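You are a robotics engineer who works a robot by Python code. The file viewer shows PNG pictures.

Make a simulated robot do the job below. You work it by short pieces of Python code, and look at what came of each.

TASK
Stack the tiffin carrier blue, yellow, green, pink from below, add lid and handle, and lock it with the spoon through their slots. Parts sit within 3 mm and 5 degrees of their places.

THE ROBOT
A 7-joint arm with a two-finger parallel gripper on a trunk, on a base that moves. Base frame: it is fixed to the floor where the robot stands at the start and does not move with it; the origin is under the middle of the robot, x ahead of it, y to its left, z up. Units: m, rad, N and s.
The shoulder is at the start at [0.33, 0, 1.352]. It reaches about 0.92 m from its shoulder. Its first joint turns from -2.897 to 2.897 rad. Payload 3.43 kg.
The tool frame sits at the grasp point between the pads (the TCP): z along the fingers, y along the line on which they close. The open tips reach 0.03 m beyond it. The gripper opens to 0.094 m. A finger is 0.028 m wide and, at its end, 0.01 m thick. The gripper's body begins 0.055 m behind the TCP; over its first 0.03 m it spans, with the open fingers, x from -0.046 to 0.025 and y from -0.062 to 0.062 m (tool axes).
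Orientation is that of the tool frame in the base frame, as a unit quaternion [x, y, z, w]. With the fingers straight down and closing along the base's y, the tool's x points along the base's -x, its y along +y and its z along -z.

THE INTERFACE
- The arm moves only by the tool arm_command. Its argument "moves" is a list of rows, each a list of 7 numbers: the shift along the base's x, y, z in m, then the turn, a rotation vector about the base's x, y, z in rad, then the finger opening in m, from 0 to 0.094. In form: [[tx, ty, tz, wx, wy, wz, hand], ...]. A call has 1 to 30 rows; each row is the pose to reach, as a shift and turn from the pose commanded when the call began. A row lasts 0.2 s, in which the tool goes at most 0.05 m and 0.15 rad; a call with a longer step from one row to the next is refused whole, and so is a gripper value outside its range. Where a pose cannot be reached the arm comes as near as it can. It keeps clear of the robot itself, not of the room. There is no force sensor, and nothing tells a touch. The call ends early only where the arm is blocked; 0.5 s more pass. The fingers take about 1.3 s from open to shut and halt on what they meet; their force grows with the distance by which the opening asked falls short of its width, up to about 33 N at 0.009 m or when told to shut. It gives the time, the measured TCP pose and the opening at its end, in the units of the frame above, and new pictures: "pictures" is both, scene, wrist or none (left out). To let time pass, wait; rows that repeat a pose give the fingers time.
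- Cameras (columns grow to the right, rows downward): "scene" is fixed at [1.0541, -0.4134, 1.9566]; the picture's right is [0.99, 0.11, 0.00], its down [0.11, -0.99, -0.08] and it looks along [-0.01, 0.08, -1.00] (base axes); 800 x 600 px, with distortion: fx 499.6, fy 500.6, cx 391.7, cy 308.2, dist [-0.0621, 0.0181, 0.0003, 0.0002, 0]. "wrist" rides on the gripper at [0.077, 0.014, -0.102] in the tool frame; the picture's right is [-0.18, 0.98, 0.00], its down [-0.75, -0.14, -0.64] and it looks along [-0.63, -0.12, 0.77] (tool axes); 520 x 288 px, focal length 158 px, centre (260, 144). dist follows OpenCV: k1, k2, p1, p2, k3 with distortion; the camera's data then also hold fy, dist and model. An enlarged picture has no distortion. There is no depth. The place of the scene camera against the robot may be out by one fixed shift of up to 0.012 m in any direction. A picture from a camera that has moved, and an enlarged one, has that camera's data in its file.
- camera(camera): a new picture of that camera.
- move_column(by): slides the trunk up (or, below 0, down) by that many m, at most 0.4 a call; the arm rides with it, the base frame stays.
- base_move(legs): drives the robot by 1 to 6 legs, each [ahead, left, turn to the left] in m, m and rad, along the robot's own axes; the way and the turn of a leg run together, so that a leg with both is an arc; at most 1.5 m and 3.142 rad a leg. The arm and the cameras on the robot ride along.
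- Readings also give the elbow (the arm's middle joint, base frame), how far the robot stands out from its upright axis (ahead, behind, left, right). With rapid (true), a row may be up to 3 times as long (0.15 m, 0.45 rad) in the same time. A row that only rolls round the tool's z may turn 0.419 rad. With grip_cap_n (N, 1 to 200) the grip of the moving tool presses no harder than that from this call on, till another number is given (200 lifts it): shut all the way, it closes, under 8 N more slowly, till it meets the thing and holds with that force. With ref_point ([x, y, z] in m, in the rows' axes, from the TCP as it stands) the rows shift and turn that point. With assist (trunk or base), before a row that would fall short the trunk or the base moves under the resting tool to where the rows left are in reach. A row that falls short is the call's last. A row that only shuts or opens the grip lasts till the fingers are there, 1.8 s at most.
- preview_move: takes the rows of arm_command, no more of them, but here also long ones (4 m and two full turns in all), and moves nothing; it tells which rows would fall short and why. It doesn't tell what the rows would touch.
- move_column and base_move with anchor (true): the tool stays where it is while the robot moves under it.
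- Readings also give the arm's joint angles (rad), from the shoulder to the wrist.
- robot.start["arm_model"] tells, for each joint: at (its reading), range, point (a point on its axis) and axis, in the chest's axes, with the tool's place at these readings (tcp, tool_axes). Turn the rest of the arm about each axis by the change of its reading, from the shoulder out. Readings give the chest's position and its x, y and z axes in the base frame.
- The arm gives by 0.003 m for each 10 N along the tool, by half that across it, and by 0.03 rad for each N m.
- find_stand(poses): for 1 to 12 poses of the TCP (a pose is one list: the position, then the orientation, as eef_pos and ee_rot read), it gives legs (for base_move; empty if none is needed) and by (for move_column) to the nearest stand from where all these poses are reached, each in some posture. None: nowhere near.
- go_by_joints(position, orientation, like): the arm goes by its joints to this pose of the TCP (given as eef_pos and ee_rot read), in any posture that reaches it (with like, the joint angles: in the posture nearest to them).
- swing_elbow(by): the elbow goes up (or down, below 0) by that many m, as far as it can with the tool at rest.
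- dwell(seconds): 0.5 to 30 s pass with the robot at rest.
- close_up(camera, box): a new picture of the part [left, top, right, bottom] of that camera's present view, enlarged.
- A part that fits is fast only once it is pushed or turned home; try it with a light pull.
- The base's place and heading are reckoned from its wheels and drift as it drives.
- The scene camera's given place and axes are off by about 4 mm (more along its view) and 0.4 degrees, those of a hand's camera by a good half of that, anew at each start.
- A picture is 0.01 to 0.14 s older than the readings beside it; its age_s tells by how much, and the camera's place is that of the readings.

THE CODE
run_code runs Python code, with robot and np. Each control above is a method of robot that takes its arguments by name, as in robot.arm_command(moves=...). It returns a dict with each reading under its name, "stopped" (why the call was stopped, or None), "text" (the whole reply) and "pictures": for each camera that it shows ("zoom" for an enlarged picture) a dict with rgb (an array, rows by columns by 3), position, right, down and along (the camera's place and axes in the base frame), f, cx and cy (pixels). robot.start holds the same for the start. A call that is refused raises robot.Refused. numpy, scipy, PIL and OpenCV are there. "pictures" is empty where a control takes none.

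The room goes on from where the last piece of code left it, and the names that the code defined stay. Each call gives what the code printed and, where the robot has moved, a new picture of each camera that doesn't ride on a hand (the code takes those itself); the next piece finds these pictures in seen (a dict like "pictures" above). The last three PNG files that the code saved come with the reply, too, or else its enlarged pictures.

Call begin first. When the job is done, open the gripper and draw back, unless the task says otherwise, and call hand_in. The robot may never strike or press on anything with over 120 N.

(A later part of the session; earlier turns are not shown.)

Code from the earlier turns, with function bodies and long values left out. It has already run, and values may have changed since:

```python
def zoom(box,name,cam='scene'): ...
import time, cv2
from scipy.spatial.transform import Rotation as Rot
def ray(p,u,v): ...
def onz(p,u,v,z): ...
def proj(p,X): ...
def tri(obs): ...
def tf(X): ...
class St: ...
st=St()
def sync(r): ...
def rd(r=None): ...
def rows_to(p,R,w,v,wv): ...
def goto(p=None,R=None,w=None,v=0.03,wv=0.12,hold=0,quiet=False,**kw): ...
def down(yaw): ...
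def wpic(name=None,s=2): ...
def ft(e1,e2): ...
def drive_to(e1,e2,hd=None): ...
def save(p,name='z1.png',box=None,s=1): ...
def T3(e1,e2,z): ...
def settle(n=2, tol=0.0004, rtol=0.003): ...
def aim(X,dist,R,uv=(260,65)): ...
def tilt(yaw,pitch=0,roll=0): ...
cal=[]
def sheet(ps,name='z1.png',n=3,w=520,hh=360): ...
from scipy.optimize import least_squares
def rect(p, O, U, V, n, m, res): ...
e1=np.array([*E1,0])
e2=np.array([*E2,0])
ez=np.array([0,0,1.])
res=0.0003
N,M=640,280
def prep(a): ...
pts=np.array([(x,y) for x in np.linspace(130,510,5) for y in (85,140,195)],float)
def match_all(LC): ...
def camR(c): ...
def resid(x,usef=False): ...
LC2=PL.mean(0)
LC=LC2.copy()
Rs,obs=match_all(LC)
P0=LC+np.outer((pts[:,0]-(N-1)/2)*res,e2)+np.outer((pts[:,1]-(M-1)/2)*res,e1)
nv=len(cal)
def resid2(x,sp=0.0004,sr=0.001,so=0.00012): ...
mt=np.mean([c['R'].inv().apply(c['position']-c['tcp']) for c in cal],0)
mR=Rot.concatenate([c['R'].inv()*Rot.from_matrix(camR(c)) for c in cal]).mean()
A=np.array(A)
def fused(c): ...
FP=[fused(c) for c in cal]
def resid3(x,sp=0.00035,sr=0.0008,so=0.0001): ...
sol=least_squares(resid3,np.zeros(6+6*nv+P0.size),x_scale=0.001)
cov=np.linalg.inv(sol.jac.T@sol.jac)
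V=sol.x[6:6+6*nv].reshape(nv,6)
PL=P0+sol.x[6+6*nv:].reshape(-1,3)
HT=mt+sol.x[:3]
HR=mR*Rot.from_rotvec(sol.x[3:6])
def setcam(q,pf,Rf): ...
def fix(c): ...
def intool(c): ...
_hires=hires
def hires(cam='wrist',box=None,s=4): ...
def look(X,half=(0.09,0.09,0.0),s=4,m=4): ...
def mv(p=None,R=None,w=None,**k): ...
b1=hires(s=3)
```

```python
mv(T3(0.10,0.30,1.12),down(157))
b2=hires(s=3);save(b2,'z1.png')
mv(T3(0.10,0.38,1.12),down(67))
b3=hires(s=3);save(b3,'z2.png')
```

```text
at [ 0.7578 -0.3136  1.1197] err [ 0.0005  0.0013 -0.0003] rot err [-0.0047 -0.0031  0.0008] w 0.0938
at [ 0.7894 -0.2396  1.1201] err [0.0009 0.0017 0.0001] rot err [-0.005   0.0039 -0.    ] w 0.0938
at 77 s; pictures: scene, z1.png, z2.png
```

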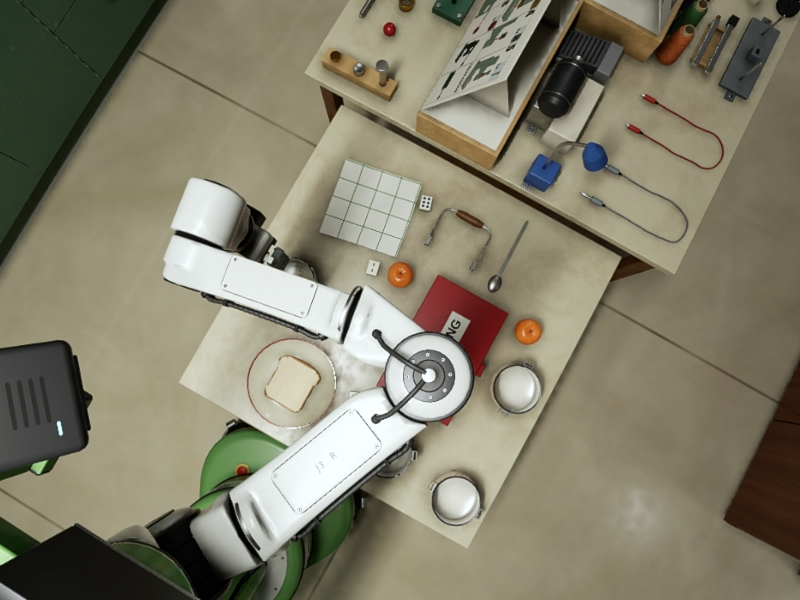

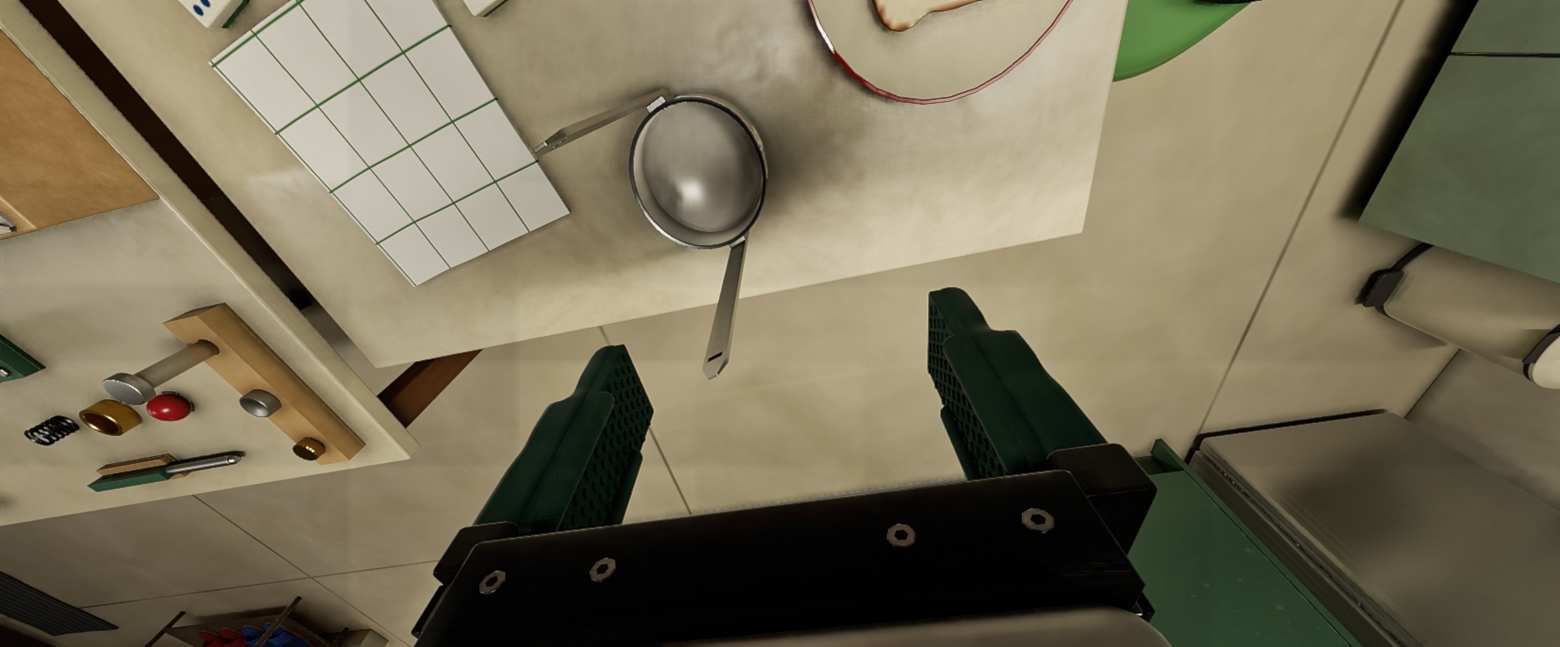

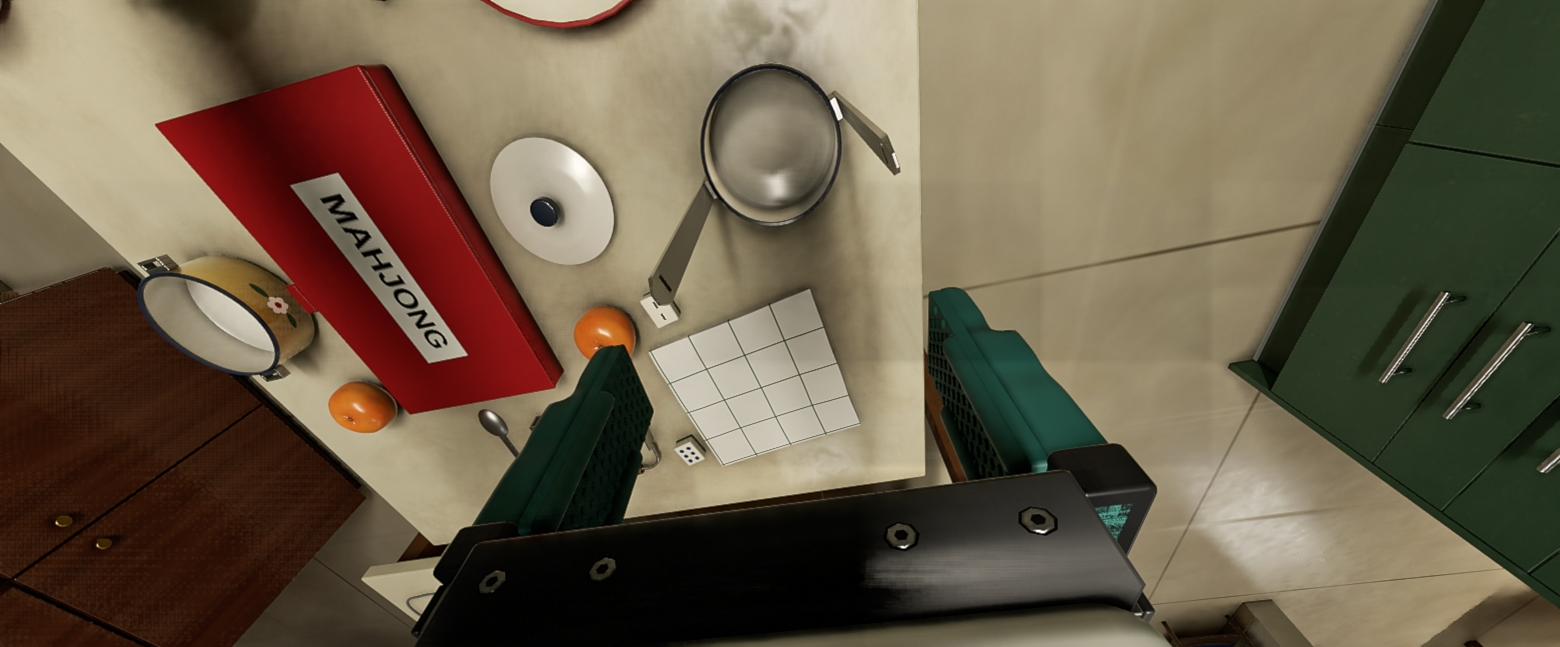

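```python
TP,e=tri([(b1,794,394),(b2,540,149),(b3,663,303)]);print(TP,e,tf(TP))
TM,e=tri([(b2,712,378),(b3,896,163)]);print(TM,e,tf(TM))
d=TP-TM;print(np.linalg.norm(d),np.degrees(np.arctan2(d[1],d[0])))
print(tri([(b1,793,375),(b3,664,285)]),tri([(b1,867,490),(b2,715,357)]))
print('knob',tri([(b1,763,67),(b3,544,212)]))
print('grid',tri([(b1,700,332),(b2,569,212),(b3,809,289)]))
def drawpts(p,Xs,col=(255,0,0),img=None,r=1):
    im=p['rgb'].copy() if img is None else img
    for u,v in proj(p,Xs):
        if abs(u)<1e4 and abs(v)<1e4: cv2.circle(im,(int((u-0.5)*16),int((v-0.5)*16)),int(r*16),col,-1,cv2.LINE_AA,4)
    return im
def circ(c,r,n=60,R=None):
    a=np.linspace(0,2*np.pi,n,endpoint=False); P=np.c_[r*np.cos(a),r*np.sin(a),0*a]
    return np.array(c)+(P if R is None else R.apply(P))
Cb=(TP+TM)/2
ims=[]
for b in(b1,b2,b3):
    a,m=rect(b,np.array([Cb[0],Cb[1],0.79]),e1,-e2,520,520,0.0003);ims.append(a)
sheet(ims,w=520,hh=520)
```

```text
[ 0.8477 -0.2571  1.004 ] [0.0009, 0.0015, 0.0016] [0.1607 0.3885]
[ 0.7259 -0.2488  1.007 ] [0.0001, 0.0001] [0.0453 0.3486]
0.12219080221576602 -3.9262738842506706
(array([ 0.8488, -0.2585,  0.9852]), [0.0001, 0.0001]) (array([ 0.7271, -0.2496,  0.9868]), [0.0003, 0.0003])
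knob (array([ 0.9872, -0.325 ,  0.7677]), [0.0007, 0.0007])
grid (array([ 0.8288, -0.1243,  0.75  ]), [0.0005, 0.0006, 0.0003])
at 77 s; pictures: z1.png
```

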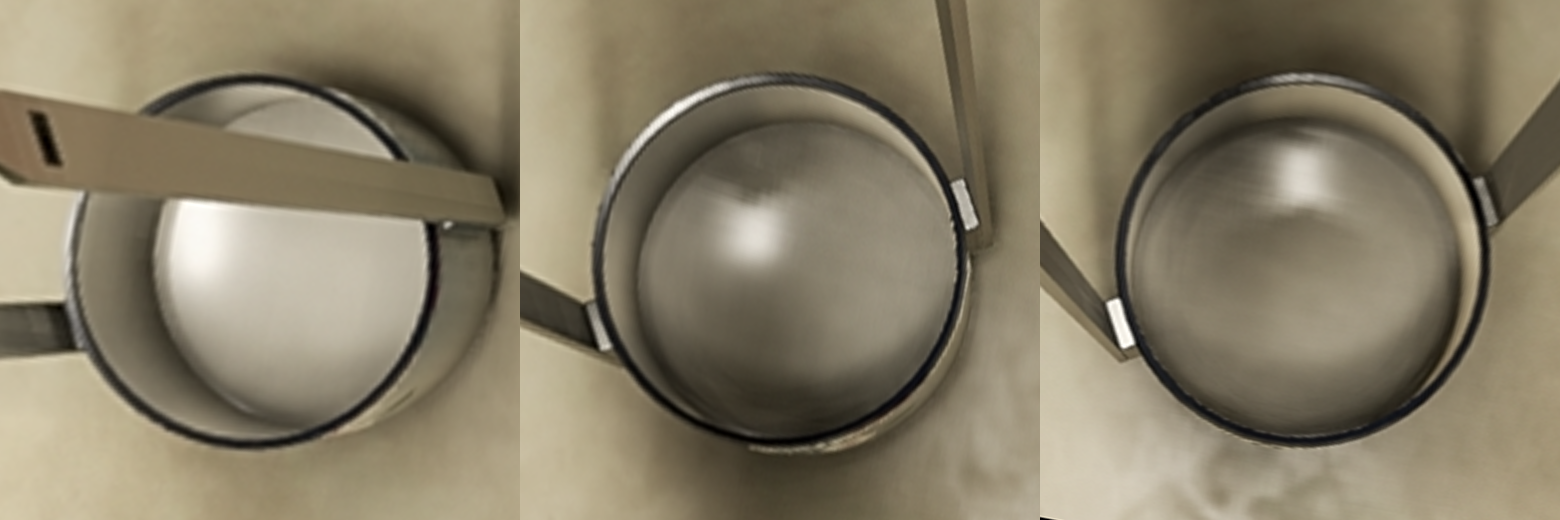

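```python
def uvh(hd): a=np.radians(hd); return np.array([np.cos(a),np.sin(a),0]),np.array([-np.sin(a),np.cos(a),0])
U,Vv=uvh(-4)
def lookat(X,s=6):
    p=fix(wpic()); u,v=proj(p,X)[0]; tw,th=520/s,288/s
    l=np.clip(u-tw/2,0,520-tw);t=np.clip(v-th/2,0,288-th)
    return hires(box=[l,t,l+tw,t+th],s=s)
tv=[]
def both():
    a=lookat(TP-[0,0,0.012]);b=lookat(TM-[0,0,0.012]);tv.append((a,b))
C0=np.array([Cb[0],Cb[1],0])
for yaw,du,dv,z in [(86,0.0,0.01,1.06),(130,0.0,0.0,1.06),(176,0.01,0.0,1.06),(40,0.0,0.0,1.06),(-4,-0.01,0.0,1.06)]:
    mv(C0+du*U+dv*Vv+[0,0,z],down(yaw)); both(); print(st.last['joint angles'])
sheet([a for a,b in tv]+[b for a,b in tv],n=3,w=520,hh=288)
```

```text
at [ 0.7877 -0.2437  1.0594] err [ 0.0002 -0.0007 -0.0006] rot err [ 0.0001  0.0028 -0.0009] w 0.0938
[0.494, 1.532, -1.831, 2.239, 1.377, -1.389, 1.445]
at [ 0.7873 -0.253   1.0599] err [ 0.0005 -0.     -0.0001] rot err [-0.0028  0.0035  0.0009] w 0.0938
[0.494, 1.585, -1.869, 2.272, 1.388, -1.335, 0.705]
at [ 0.798  -0.2544  1.06  ] err [ 0.0012 -0.0007  0.    ] rot err [-0.0021 -0.0019 -0.0002] w 0.0938
[0.504, 1.648, -1.901, 2.279, 1.414, -1.272, -0.106]
at [ 0.7869 -0.2523  1.0602] err [0.0001 0.0007 0.0002] rot err [-0.0058  0.0043 -0.0021] w 0.0938
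[0.52, 1.466, -1.792, 2.271, 1.351, -1.47, 2.255]
at [ 0.7786 -0.252   1.059 ] err [ 0.0018  0.0003 -0.001 ] rot err [ 0.0002  0.006  -0.0042] w 0.0938
[0.515, 1.335, -1.719, 2.262, 1.297, -1.606, 3.011]
at 88 s; pictures: scene, z1.png
```

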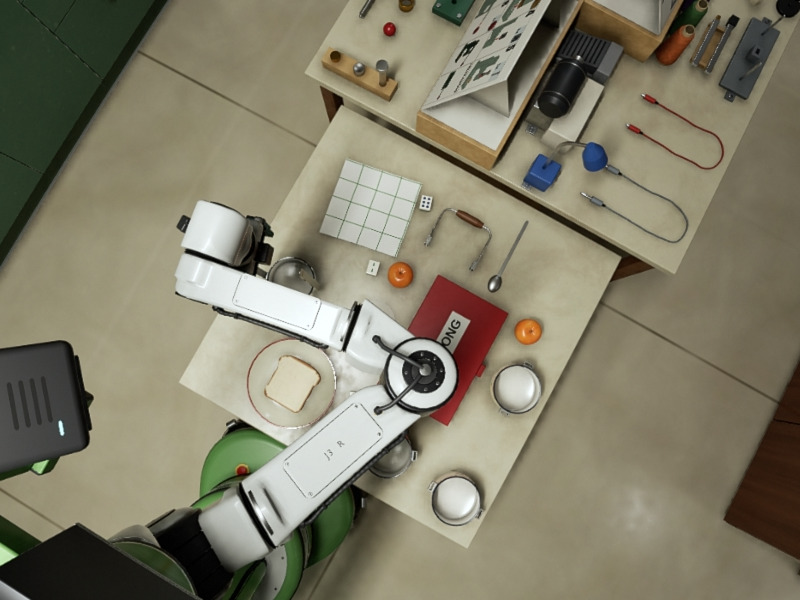

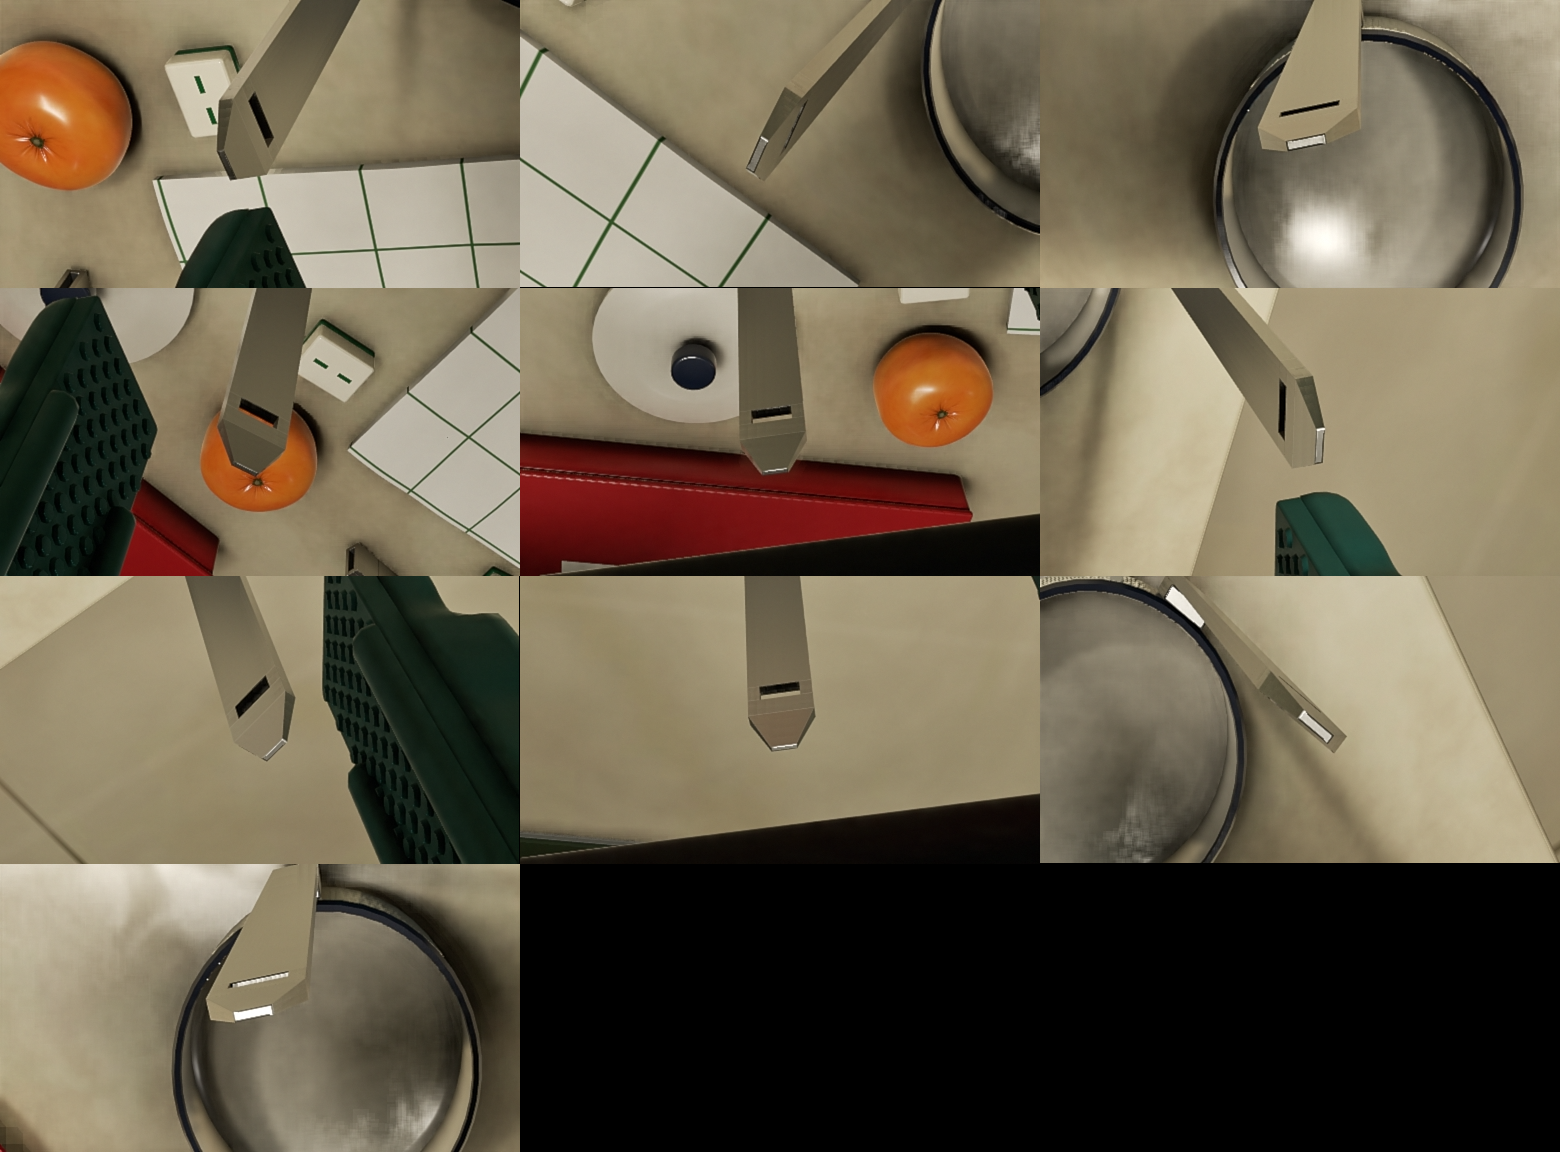

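```python
A_=[a for a,b in tv];B_=[b for a,b in tv]
TP,e=tri([(A_[i],*q) for i,q in enumerate([(226,165),(239,155),(266,143),(244,180),(255,183)])]);print(TP,e)
TM,e=tri([(B_[i],*q) for i,q in enumerate([(280,157),(276,174),(265,171),(276,151),(253,150)])]);print(TM,e)
SP,e=tri([(A_[0],261,119),(A_[3],259,125),(A_[4],251,126)]);print(SP,e)
SM,e=tri([(B_[0],242,121),(B_[1],253,122),(B_[2],260,113)]);print(SM,e)
d=TP-TM;HD=np.degrees(np.arctan2(d[1],d[0]));print(np.linalg.norm(d),HD)
U,Vv=uvh(HD);Cb=(TP+TM)/2;print(Cb)
def gridimg(a,res,step=0.005):
    a=a.copy();m,n=a.shape[:2];k=step/res
    for i in range(-40,41):
        x=int(round((n-1)/2+i*k));y=int(round((m-1)/2+i*k));c=(255,0,0) if i==0 else (0,0,255)
        if 0<=x<n: a[::4,x]=c
        if 0<=y<m: a[y,::4]=c
    return a
ims=[]
for p,X,sg in [(A_[4],TP,-1),(A_[3],TP,-1),(B_[2],TM,1),(B_[1],TM,1)]:
    a,m=rect(p,X+sg*0.0015*U-[0,0,0.015],Vv,-ez,390,520,0.0001);ims.append(gridimg(a,0.0001))
sheet(ims,n=4,w=390,hh=520)
ims=[]
for p,X in [(A_[2],TP),(A_[1],TP),(B_[4],TM),(B_[3],TM)]:
    a,m=rect(p,X-[0,0,0.01],U,-Vv,390,520,0.00005);ims.append(gridimg(a,0.00005,0.002))
sheet(ims,'z2.png',n=4,w=390,hh=520)
```

```text
[ 0.8493 -0.259   1.0042] [0.0008, 0.0009, 0.0004, 0.0004, 0.0005]
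[ 0.7248 -0.2491  1.0045] [0.0006, 0.0009, 0.0007, 0.0006, 0.0001]
[ 0.8485 -0.2588  0.9841] [0.0004, 0.0008, 0.0005]
[ 0.7263 -0.2493  0.9852] [0.0005, 0.0012, 0.0007]
0.1248227341424601 -4.562552298990855
[ 0.787  -0.2541  1.0043]
at 88 s; pictures: z1.png, z2.png
```

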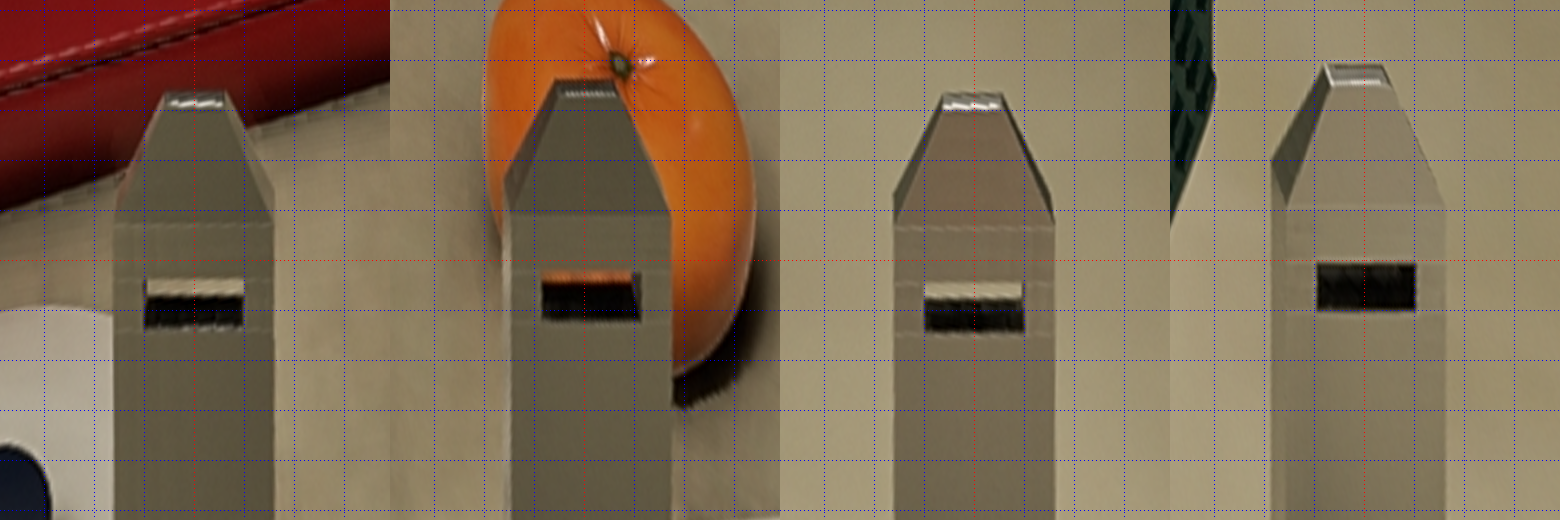

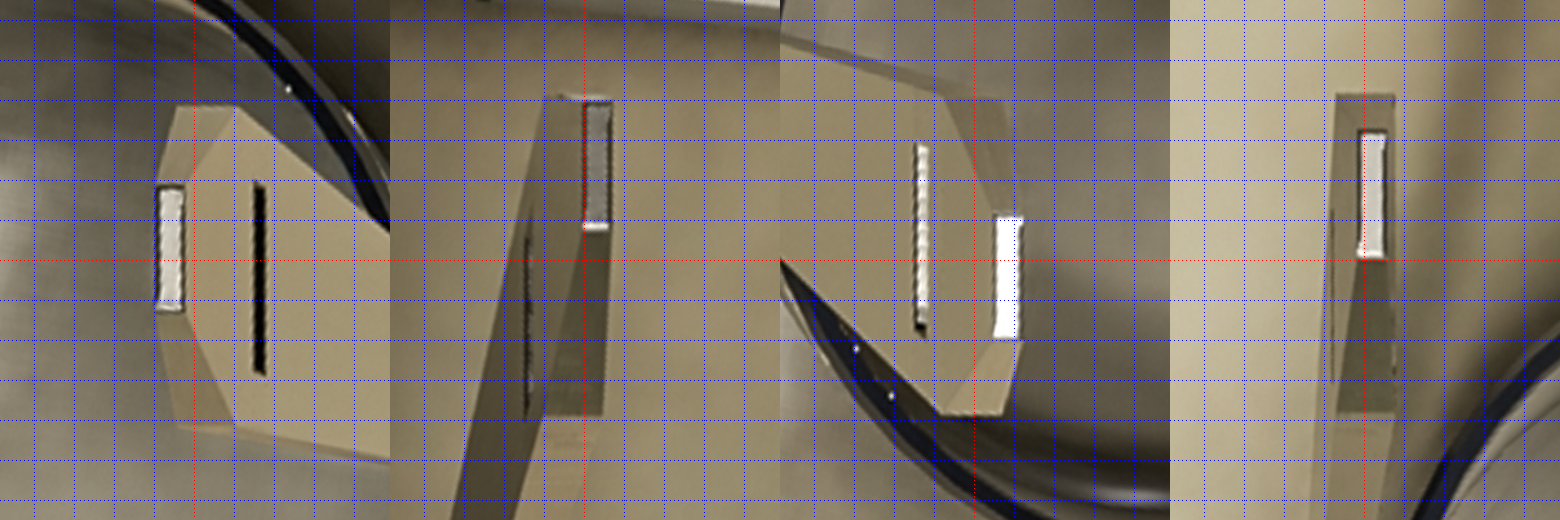

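```python
mv(st.p+[0,0,0.05],down(67))
mv(T3(0.55,0.40,1.11))
Yc=T3(0.69,0.42,0.79)
yv=[]
for yaw,off in [(67,[0,0,0]),(157,[0,0,0]),(230,[0,0,0])]:
    R=down(yaw);p=aim(Yc,0.22,R,(260,70));mv(p,R);print(st.last['joint angles'])
    yv.append(look(Yc,half=(0.075,0.075,0.0),s=4))
sheet(yv,w=520,hh=520)
```

```text
at [ 0.7778 -0.252   1.1114] err [0.001  0.0003 0.0014] rot err [0.0011 0.0055 0.0044] w 0.0938
at [ 1.2098 -0.3991  1.1108] err [-0.0008 -0.0004  0.0008] rot err [-0.0005  0.0044  0.0028] w 0.0938
at [ 1.3604 -0.4159  0.8998] err [ 0.0013  0.0002 -0.001 ] rot err [0.     0.     0.0028] w 0.0938
[1.307, 1.274, -1.876, 1.311, 1.346, -1.211, 0.098]
at [ 1.3314 -0.4234  0.9004] err [ 0.0031 -0.0003 -0.0004] rot err [-0.0008 -0.0039 -0.0012] w 0.0938
[1.354, 1.361, -2.005, 1.489, 1.374, -1.129, -1.335]
at [ 1.3305 -0.4501  0.9013] err [ 0.0001 -0.0005  0.0005] rot err [-0.0001 -0.0045  0.0054] w 0.0938
[1.391, 1.419, -2.087, 1.534, 1.414, -1.052, -2.616]
at 104 s; pictures: scene, z1.png
```

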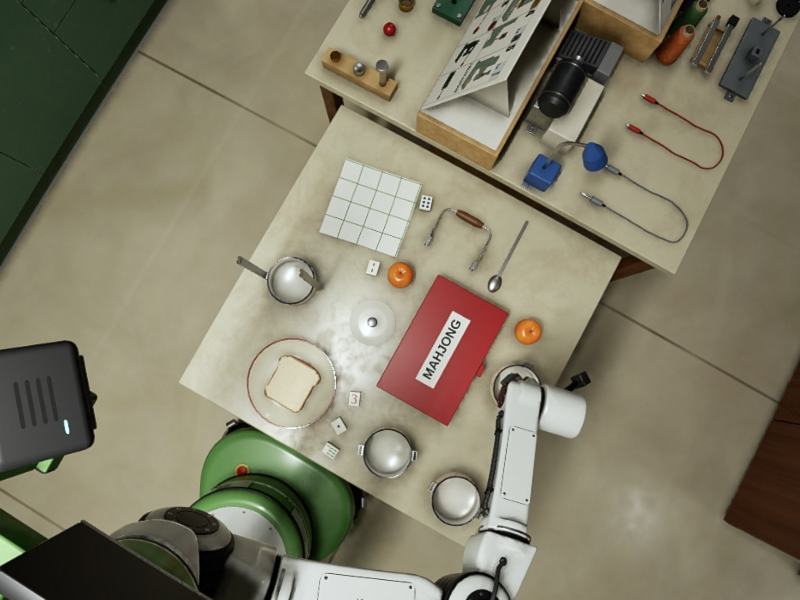

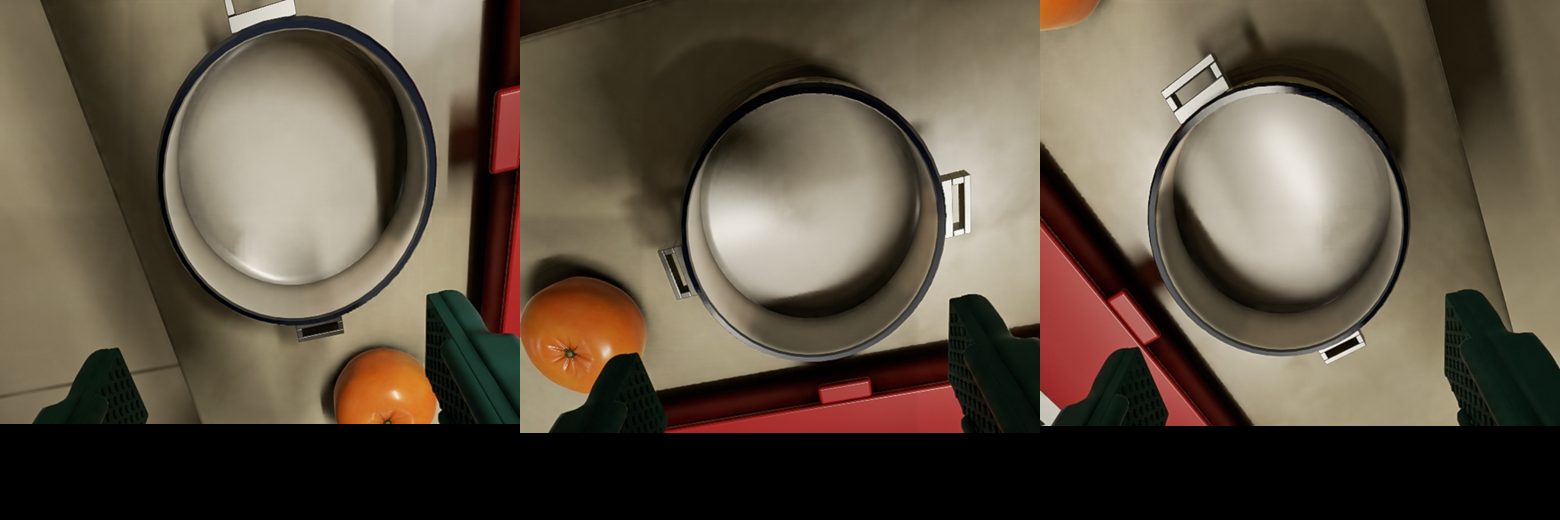

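```python
for yaw,pi,uv in [(157,-25,(260,90)),(67,-25,(260,90))]:
    R=tilt(yaw,pi);p=aim(Yc,0.24,R,uv);print(tf(p),p[2]);mv(p,R);print(st.last['joint angles'])
    yv.append(look(Yc-[0,0,0.02],half=(0.07,0.07,0.03),s=4))
sheet(yv[3:],n=2,w=780,hh=600)
ims=[gridimg(rect(p,Yc,e1,-e2,520,520,0.0003)[0],0.0003,0.01) for p in yv]
sheet(ims,'z2.png',w=520,hh=520)
```

```text
[0.7483 0.418 ] 0.8975790698082308
at [ 1.3901 -0.4582  0.8996] err [-0.01    0.0014  0.002 ] rot err [ 0.013  -0.0564  0.1576] w 0.0938
[0.995, 1.203, -1.478, 0.377, 1.648, -1.517, -2.381]
[0.688  0.3617] 0.8975790698082308
at [ 1.3122 -0.4879  0.8981] err [-0.0104 -0.0001  0.0005] rot err [-0.0611 -0.0195  0.1561] w 0.0938
[1.855, 0.745, -1.573, 1.768, 0.836, -1.337, -0.309]
at 110 s; pictures: scene, z1.png, z2.png
```

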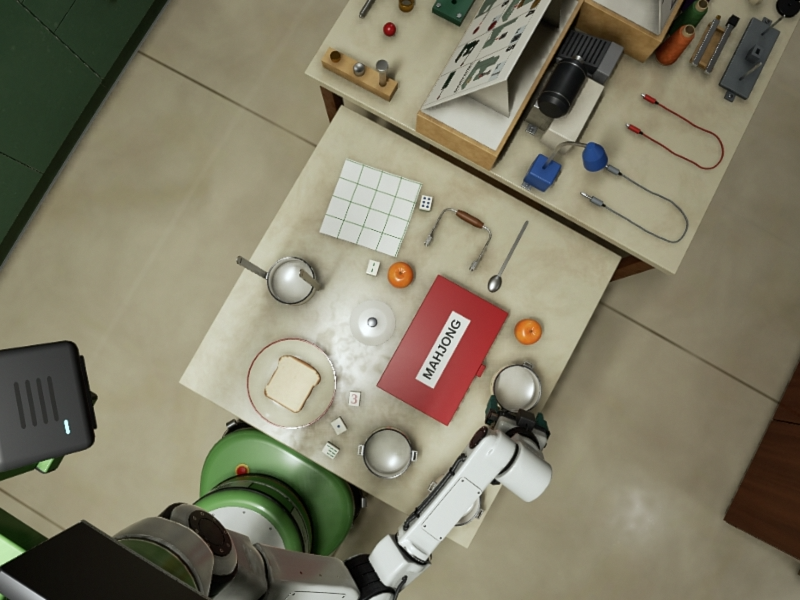

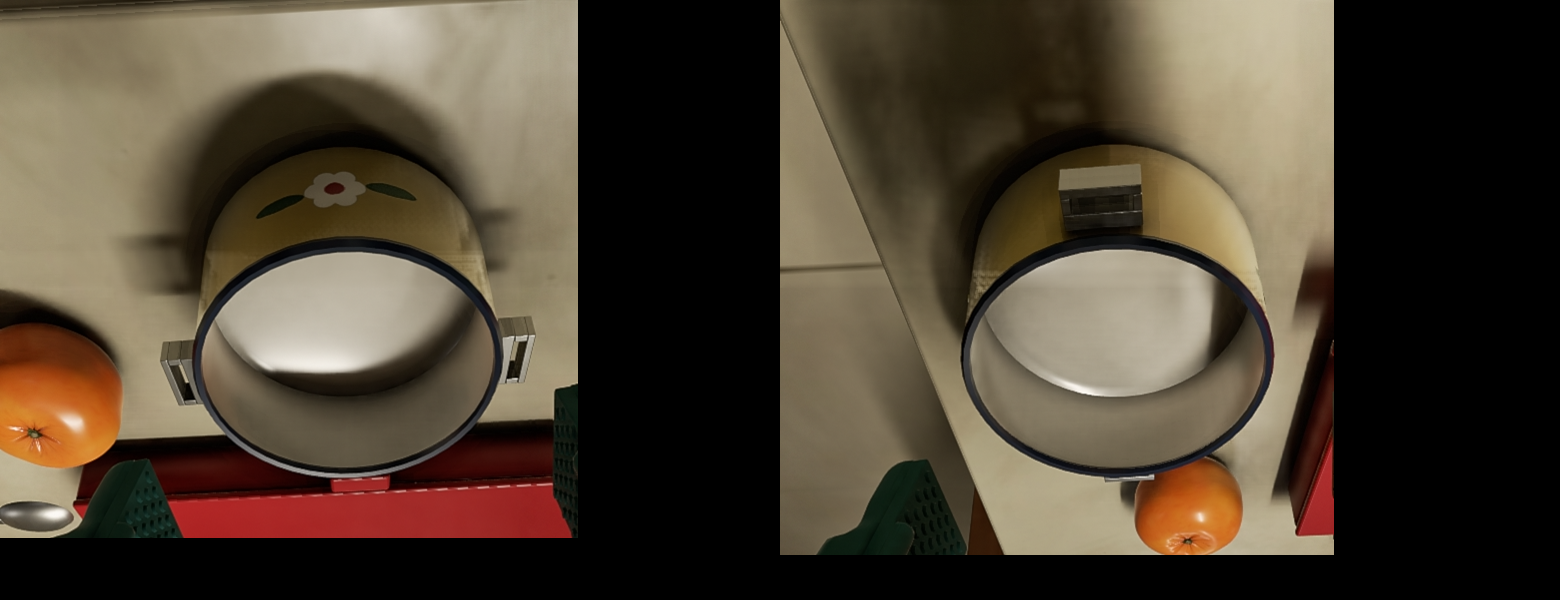

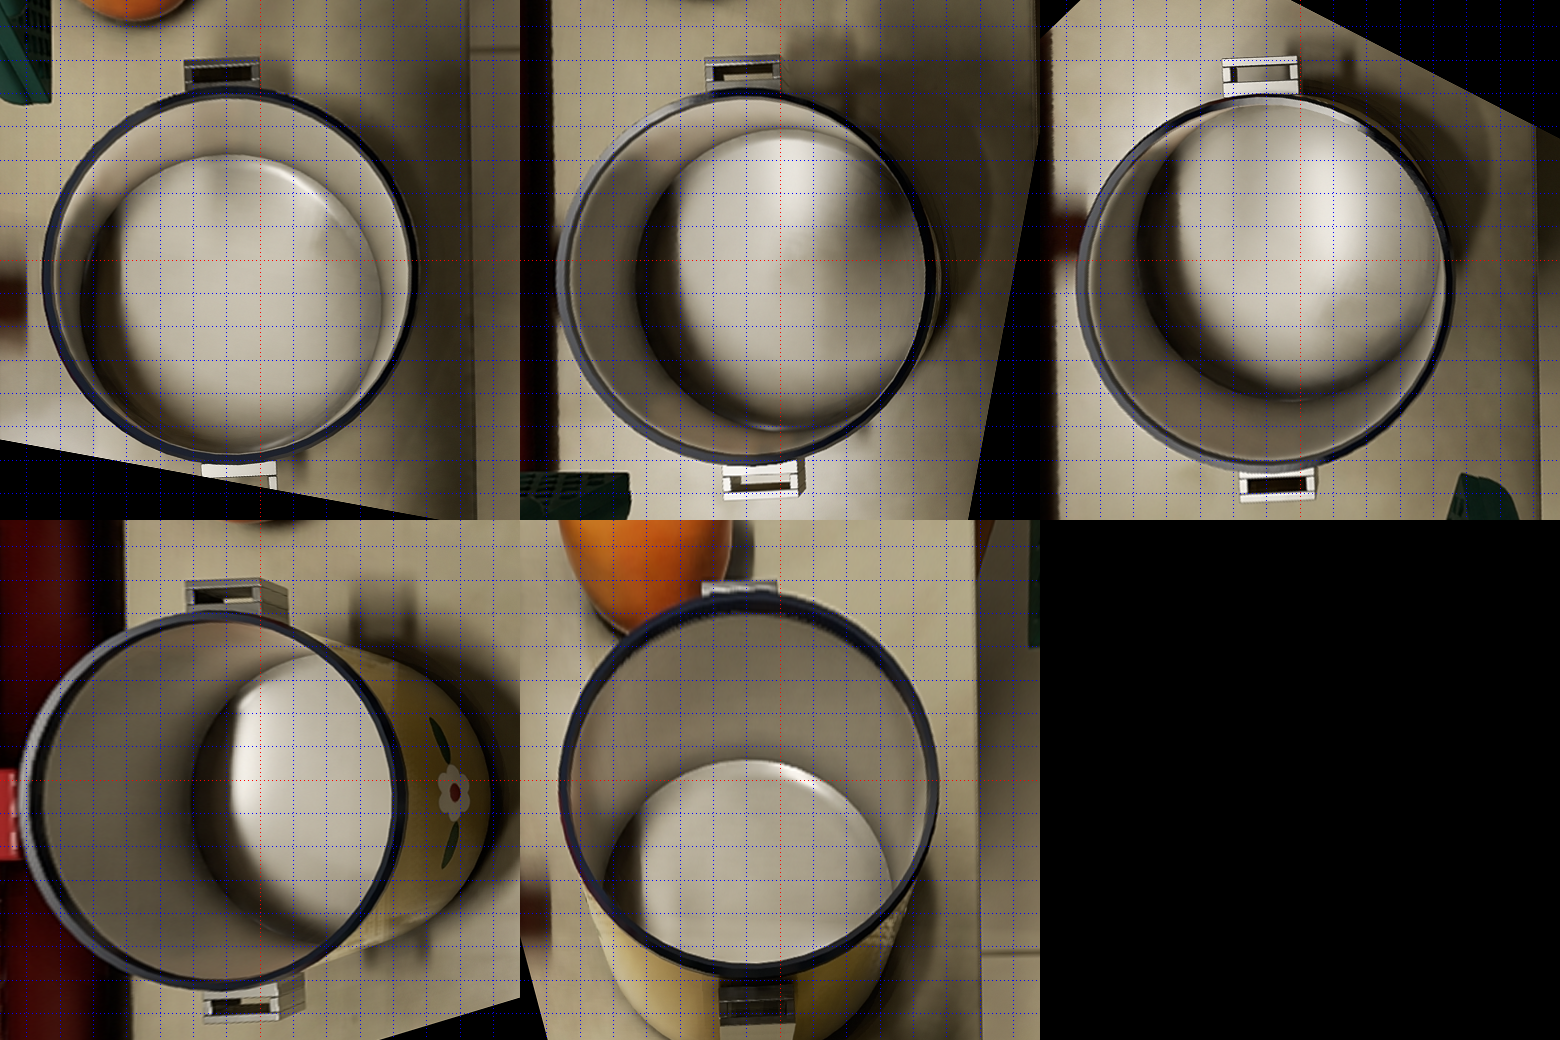

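```python
print(st.last['text'])
_goto=goto
def goto(p=None,R=None,w=None,v=0.03,wv=0.12,hold=0,quiet=False,**kw):
    p=st.p.copy() if p is None else np.array(p,float); R=st.R if R is None else R
    if w is not None: st.w=w
    dp,dr,n=rows_to(p,R,w,v,wv)
    p0=st.p.copy();R0=st.R
    fr=list(np.arange(1,n+1)/n)+[1.0]*hold
    done=0.0
    while fr:
        ch,fr=fr[:30],fr[30:]
        rows=[[*map(float,dp*(f-done)),*map(float,dr*(f-done)),float(st.w)] for f in ch]
        if n>3:
            pv=robot.preview_move(moves=rows); st.pv=pv
            if 'short' in pv['text'] and 'no row' not in pv['text'].lower() and not pv['text'].lower().startswith('all'):
                raise RuntimeError('preview: '+pv['text'])
        r=robot.arm_command(moves=rows,**kw); st.last=r
        done=ch[-1]
        st.p=p0+dp*done; st.R=Rot.from_rotvec(dr*done)*R0
        pm,Rm=rd(r)
        if r['stopped'] or np.linalg.norm(pm-st.p)>0.008 or (Rm*st.R.inv()).magnitude()>0.03:
            print('OFF',pm-st.p,r['text']); sync(r); raise RuntimeError('move fell short or was stopped')
    if not quiet: print('at',pm,'err',((pm-st.p)*1000).round(1),'rot err',((Rm*st.R.inv()).as_rotvec()*1000).round(1),'w',r['width'])
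    return r
sync(st.last)
print(robot.preview_move(moves=[[0,0,0.03,0,0,0,0.094]]))
print(robot.preview_move(moves=[[0.5,0,0.03,0,0,0,0.094]])['text'])
ht=intool(b3)
def onplane(p,u,v,n,d):
    o,r_=ray(p,u,v);n=np.array(n,float);return o+r_*(d-o@n)/(r_@n)
for u,v in [(624,346),(652,410),(646,432)]: print(onplane(ht,u,v,[0,1,0],-0.047))
for u,v in [(930,292),(928,372),(941,405)]: print(onplane(ht,u,v,[0,1,0],0.047))
```

```text
clock: 110.1
eef_pos: [1.3122, -0.4879, 0.8981]
ee_rot: [-0.607, 0.771, 0.103, 0.162]
width: 0.0938
joint angles: [1.855, 0.745, -1.573, 1.768, 0.836, -1.337, -0.309]
elbow: [1.0394, -0.7972, 1.0766]
joints allow a turn about the tool's z of: [3.665, -3.491]
trunk travel left (down, up): [-0.542, 0.068]
robot x, y, heading: [0.6923, -0.9733, 1.182]
stands out: [0.717, 0.45, 0.303, 0.451]
chest position: [0.8202, -0.6681, 1.3463]
chest axes: [[0.3829, 0.9238, -0.0001], [-0.9238, 0.3829, 0.0001], [0.0001, 0.0001, 1.0]]
{'stopped': None, 'text': 'every row is in reach', 'every row is in reach': '', 'pictures': {}}
would fall short: row 1 (row 1: the arm is stretched; short by 0.304 m and 0.0 rad; no clear posture reaches the last pose from here; it does with the base 0.0 m ahead and -0.45 to the left; with assist the robot looks for a place from which the rows are in reach)
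[ 0.0142 -0.047   0.0276]
[-0.0112 -0.047   0.0271]
[-0.012  -0.047   0.0161]
[0.0161 0.047  0.0247]
[-0.0117  0.047   0.0255]
[-0.013   0.047   0.0092]
at 110 s; pictures: scene
```

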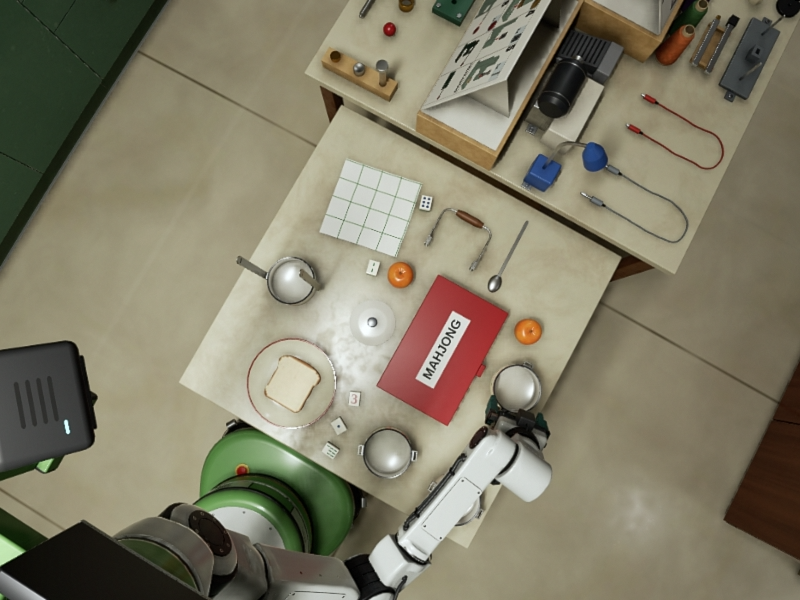

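```python
from scipy.ndimage import map_coordinates, gaussian_filter1d
def feat(p):
    if 'ft' not in p: p['ft']=np.log(cv2.GaussianBlur(p['rgb'][...,0].astype(np.float32),(0,0),0.8)+25)
    return p['ft']
def edge_search(p,uv,nrm,rng,pol,thr=0.06,F=None):
    F=feat(p) if F is None else F
    ts=np.arange(-rng,rng+0.01,0.5)
    xy=uv[:,None,:]+ts[None,:,None]*nrm[:,None,:]-0.5
    pr=map_coordinates(F,[xy[...,1],xy[...,0]],order=1,mode='nearest')
    g=gaussian_filter1d(pr,1.0,axis=1,order=1)*2
    g=np.abs(g) if pol==0 else g*pol
    k=g[:,1:-1].argmax(1)+1; i=np.arange(len(k)); a,b,c=g[i,k-1],g[i,k],g[i,k+1]
    t=ts[k]+0.5*np.clip(0.5*(a-c)/np.minimum(a-2*b+c,-1e-9),-1,1)
    H,W=F.shape; ok=(b>thr)&(k>1)&(k<len(ts)-2)&(xy[...,0].min(1)>1)&(xy[...,0].max(1)<W-2)&(xy[...,1].min(1)>1)&(xy[...,1].max(1)<H-2)
    return uv+t[:,None]*nrm,ok
ANG=np.linspace(0,2*np.pi,120,endpoint=False)
def ringpts(c,Q,dims,cam,which,sel=None,ang=ANG):
    ri,ro,hb=dims; rad=Q.apply(np.c_[np.cos(ang),np.sin(ang),0*ang]); up=Q.apply([0,0,1.])
    P=c+rad*(ro if which>0 else ri)
    if sel is None: sel=(((cam-P)*rad).sum(1)*which>0)
    return P-np.outer(sel,up)*hb,rad,sel
def fit_ring(ps,c,dims,Q=Rot.identity(),fitdims=False,fittilt=False,rngs=(0.004,0.002,0.001,0.0007),amask=None,verbose=True):
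    c=np.array(c,float);dims=np.array(dims,float)
    for rg in rngs:
        E=[]
        for p in ps:
            for wh in(1,-1):
                P,rad,sel=ringpts(c,Q,dims,p['position'],wh)
                tg=np.cross(Q.apply([0,0,1.]),rad)
                uv=proj(p,P);t=proj(p,P+tg*1e-4)-uv;t/=np.linalg.norm(t,axis=1)[:,None];n=np.c_[t[:,1],-t[:,0]]
                n*=np.sign(((proj(p,P+rad*wh*1e-4)-uv)*n).sum(1))[:,None]
                dep=(P-p['position'])@p['along']
                q,ok=edge_search(p,uv,n,max(2.5,rg*p['f']/dep.mean()),1)
                if amask is not None: ok&=amask(p,P,uv)
                E.append((p,wh,sel,q,n,ok,dep/p['f']))
        def rs(x):
            cc=c+x[:3];QQ=Rot.from_rotvec(Q.apply([x[3],x[4],0])*fittilt)*Q;dd=dims+x[5:8]*fitdims
            return np.concatenate([(((proj(p,ringpts(cc,QQ,dd,None,wh,sel)[0])-q)*n).sum(1)*sc)[ok]*1000 for p,wh,sel,q,n,ok,sc in E]+[x*0.01])
        s=least_squares(rs,np.zeros(8),loss='cauchy',f_scale=max(0.15,rg*150),x_scale=0.001);x=s.x
        c=c+x[:3];Q=Rot.from_rotvec(Q.apply([x[3],x[4],0])*fittilt)*Q;dims=dims+x[5:8]*fitdims
    if verbose: print('ring',c,dims,'tilt',Q.apply([0,0,1.]),'n',len(s.fun)-8,'med',np.median(np.abs(s.fun)).round(3))
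    return c,dims,Q,E
def drawring(p,c,dims,Q=Rot.identity(),img=None):
    for wh in(1,-1): img=drawpts(p,ringpts(c,Q,dims,p['position'],wh)[0],img=img,r=0.8)
    return img
cY,DIM,_,E=fit_ring(yv,T3(0.6816,0.414,0.7955),(0.052,0.0555,0.003),fitdims=True)
print(tf(cY))
for p in yv: fit_ring([p],cY,DIM,fittilt=True,rngs=(0.002,0.001,0.0007))
sheet([drawring(p,cY,DIM) for p in yv],w=520,hh=520)
```

```text
ring [ 1.3363 -0.4368  0.795 ] [0.0528 0.0555 0.0021] tilt [0. 0. 1.] n 963 med 0.202
[0.6806 0.4141]
ring [ 1.337  -0.437   0.7945] [0.0528 0.0555 0.0021] tilt [ 0.0009 -0.0104  0.9999] n 223 med 0.086
ring [ 1.3372 -0.4365  0.7947] [0.0528 0.0555 0.0021] tilt [ 0.007  -0.0075  0.9999] n 198 med 0.07
ring [ 1.3364 -0.4366  0.7955] [0.0528 0.0555 0.0021] tilt [ 0.0002 -0.0025  1.    ] n 216 med 0.105
ring [ 1.3364 -0.4371  0.7953] [0.0528 0.0555 0.0021] tilt [-0.0076  0.0043  1.    ] n 196 med 0.086
ring [ 1.3363 -0.4367  0.795 ] [0.0528 0.0555 0.0021] tilt [ 0.0012 -0.0002  1.    ] n 234 med 0.092
at 110 s; pictures: z1.png
```

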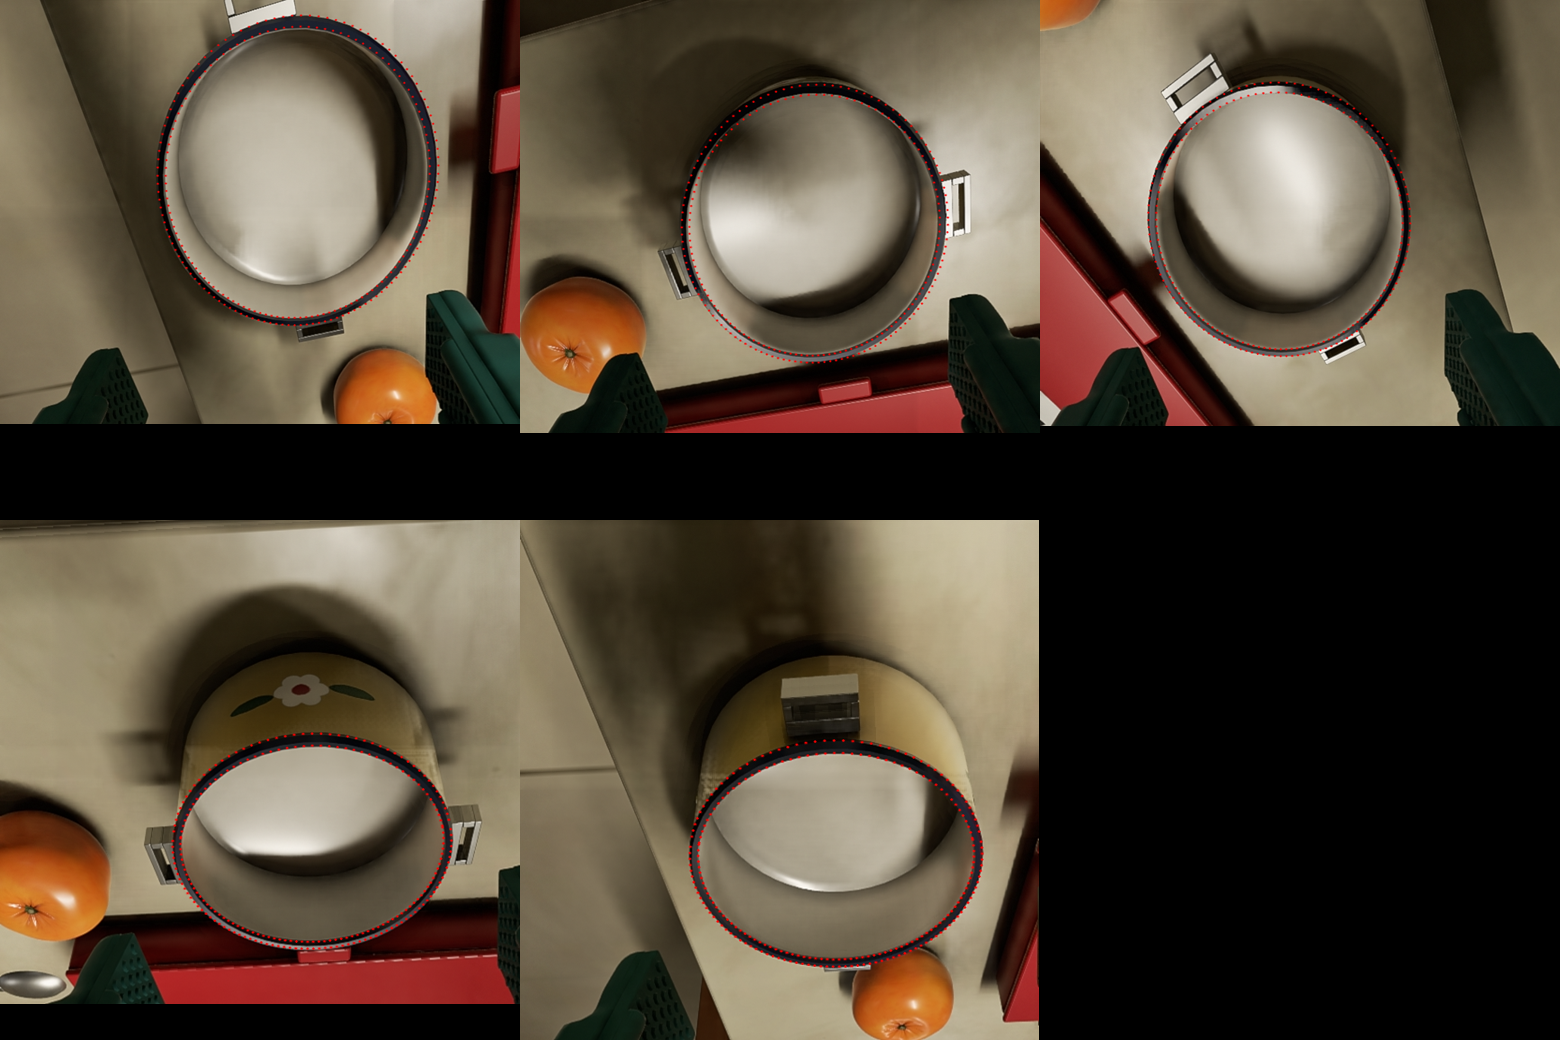

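```python
hY=69.6; uY,vY=uvh(hY)
ims=[]
for sg in(1,-1):
  for p in yv[1:]:
    c,_,_,_=fit_ring([p],cY,DIM,rngs=(0.002,0.001,0.0007),verbose=False)
    ims.append(gridimg(rect(p,c+sg*0.0625*uY-[0,0,0.006],-vY,-uY,390,300,0.0001)[0],0.0001,0.005))
sheet(ims,n=4,w=390,hh=300)
cB,_,_,_=fit_ring([b1,b2,b3],[Cb[0],Cb[1],0.795],DIM)
print(Cb)
```

```text
ring [ 0.787  -0.2538  0.7953] [0.0528 0.0555 0.0021] tilt [0. 0. 1.] n 633 med 0.331
[ 0.787  -0.2541  1.0043]
at 110 s; pictures: z1.png
```

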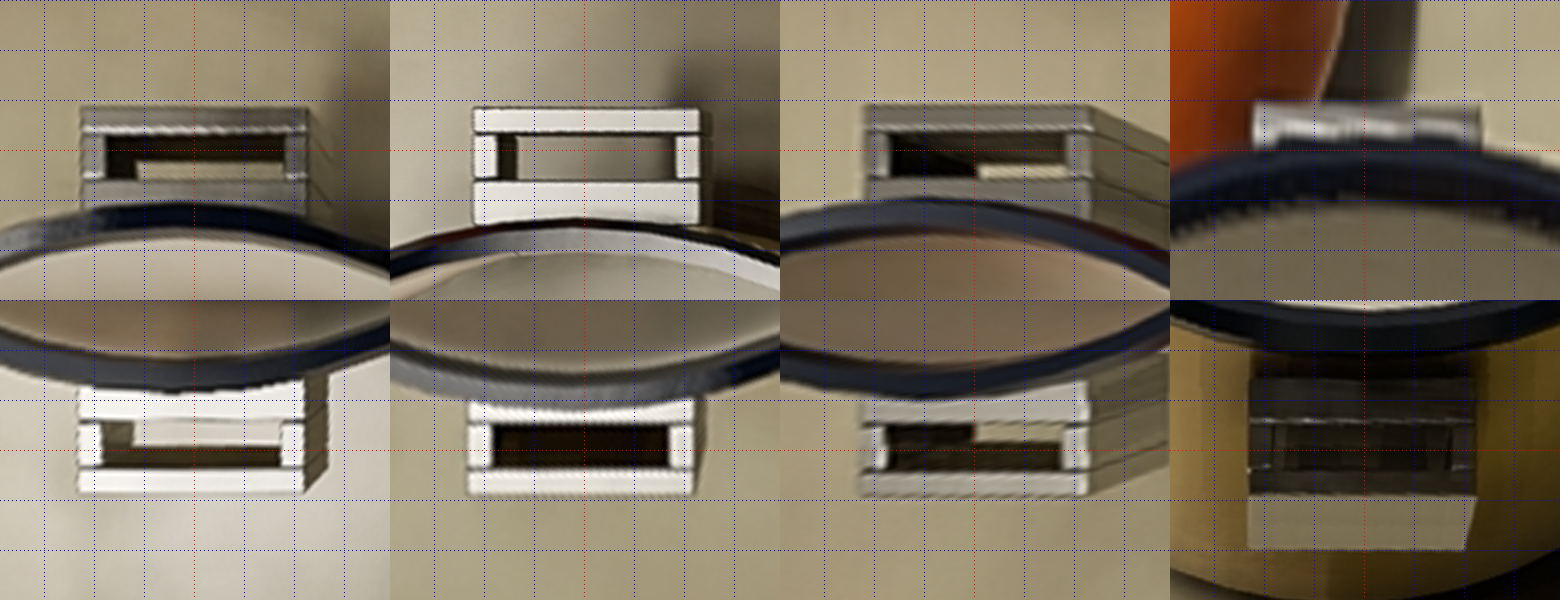

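```python
hY=69.4; uY,vY=uvh(hY)
G=cY+0.054*vY
for z,nm in((0.7762,'z1.png'),(0.770,'z2.png')):
    sheet([gridimg(rect(p,np.array([G[0],G[1],z]),-vY,-uY,390,390,0.0002)[0],0.0002,0.005) for p in (yv[0],yv[1],yv[2],yv[3])],nm,n=4,w=390,hh=390)
```

```text
at 110 s; pictures: z1.png, z2.png
```

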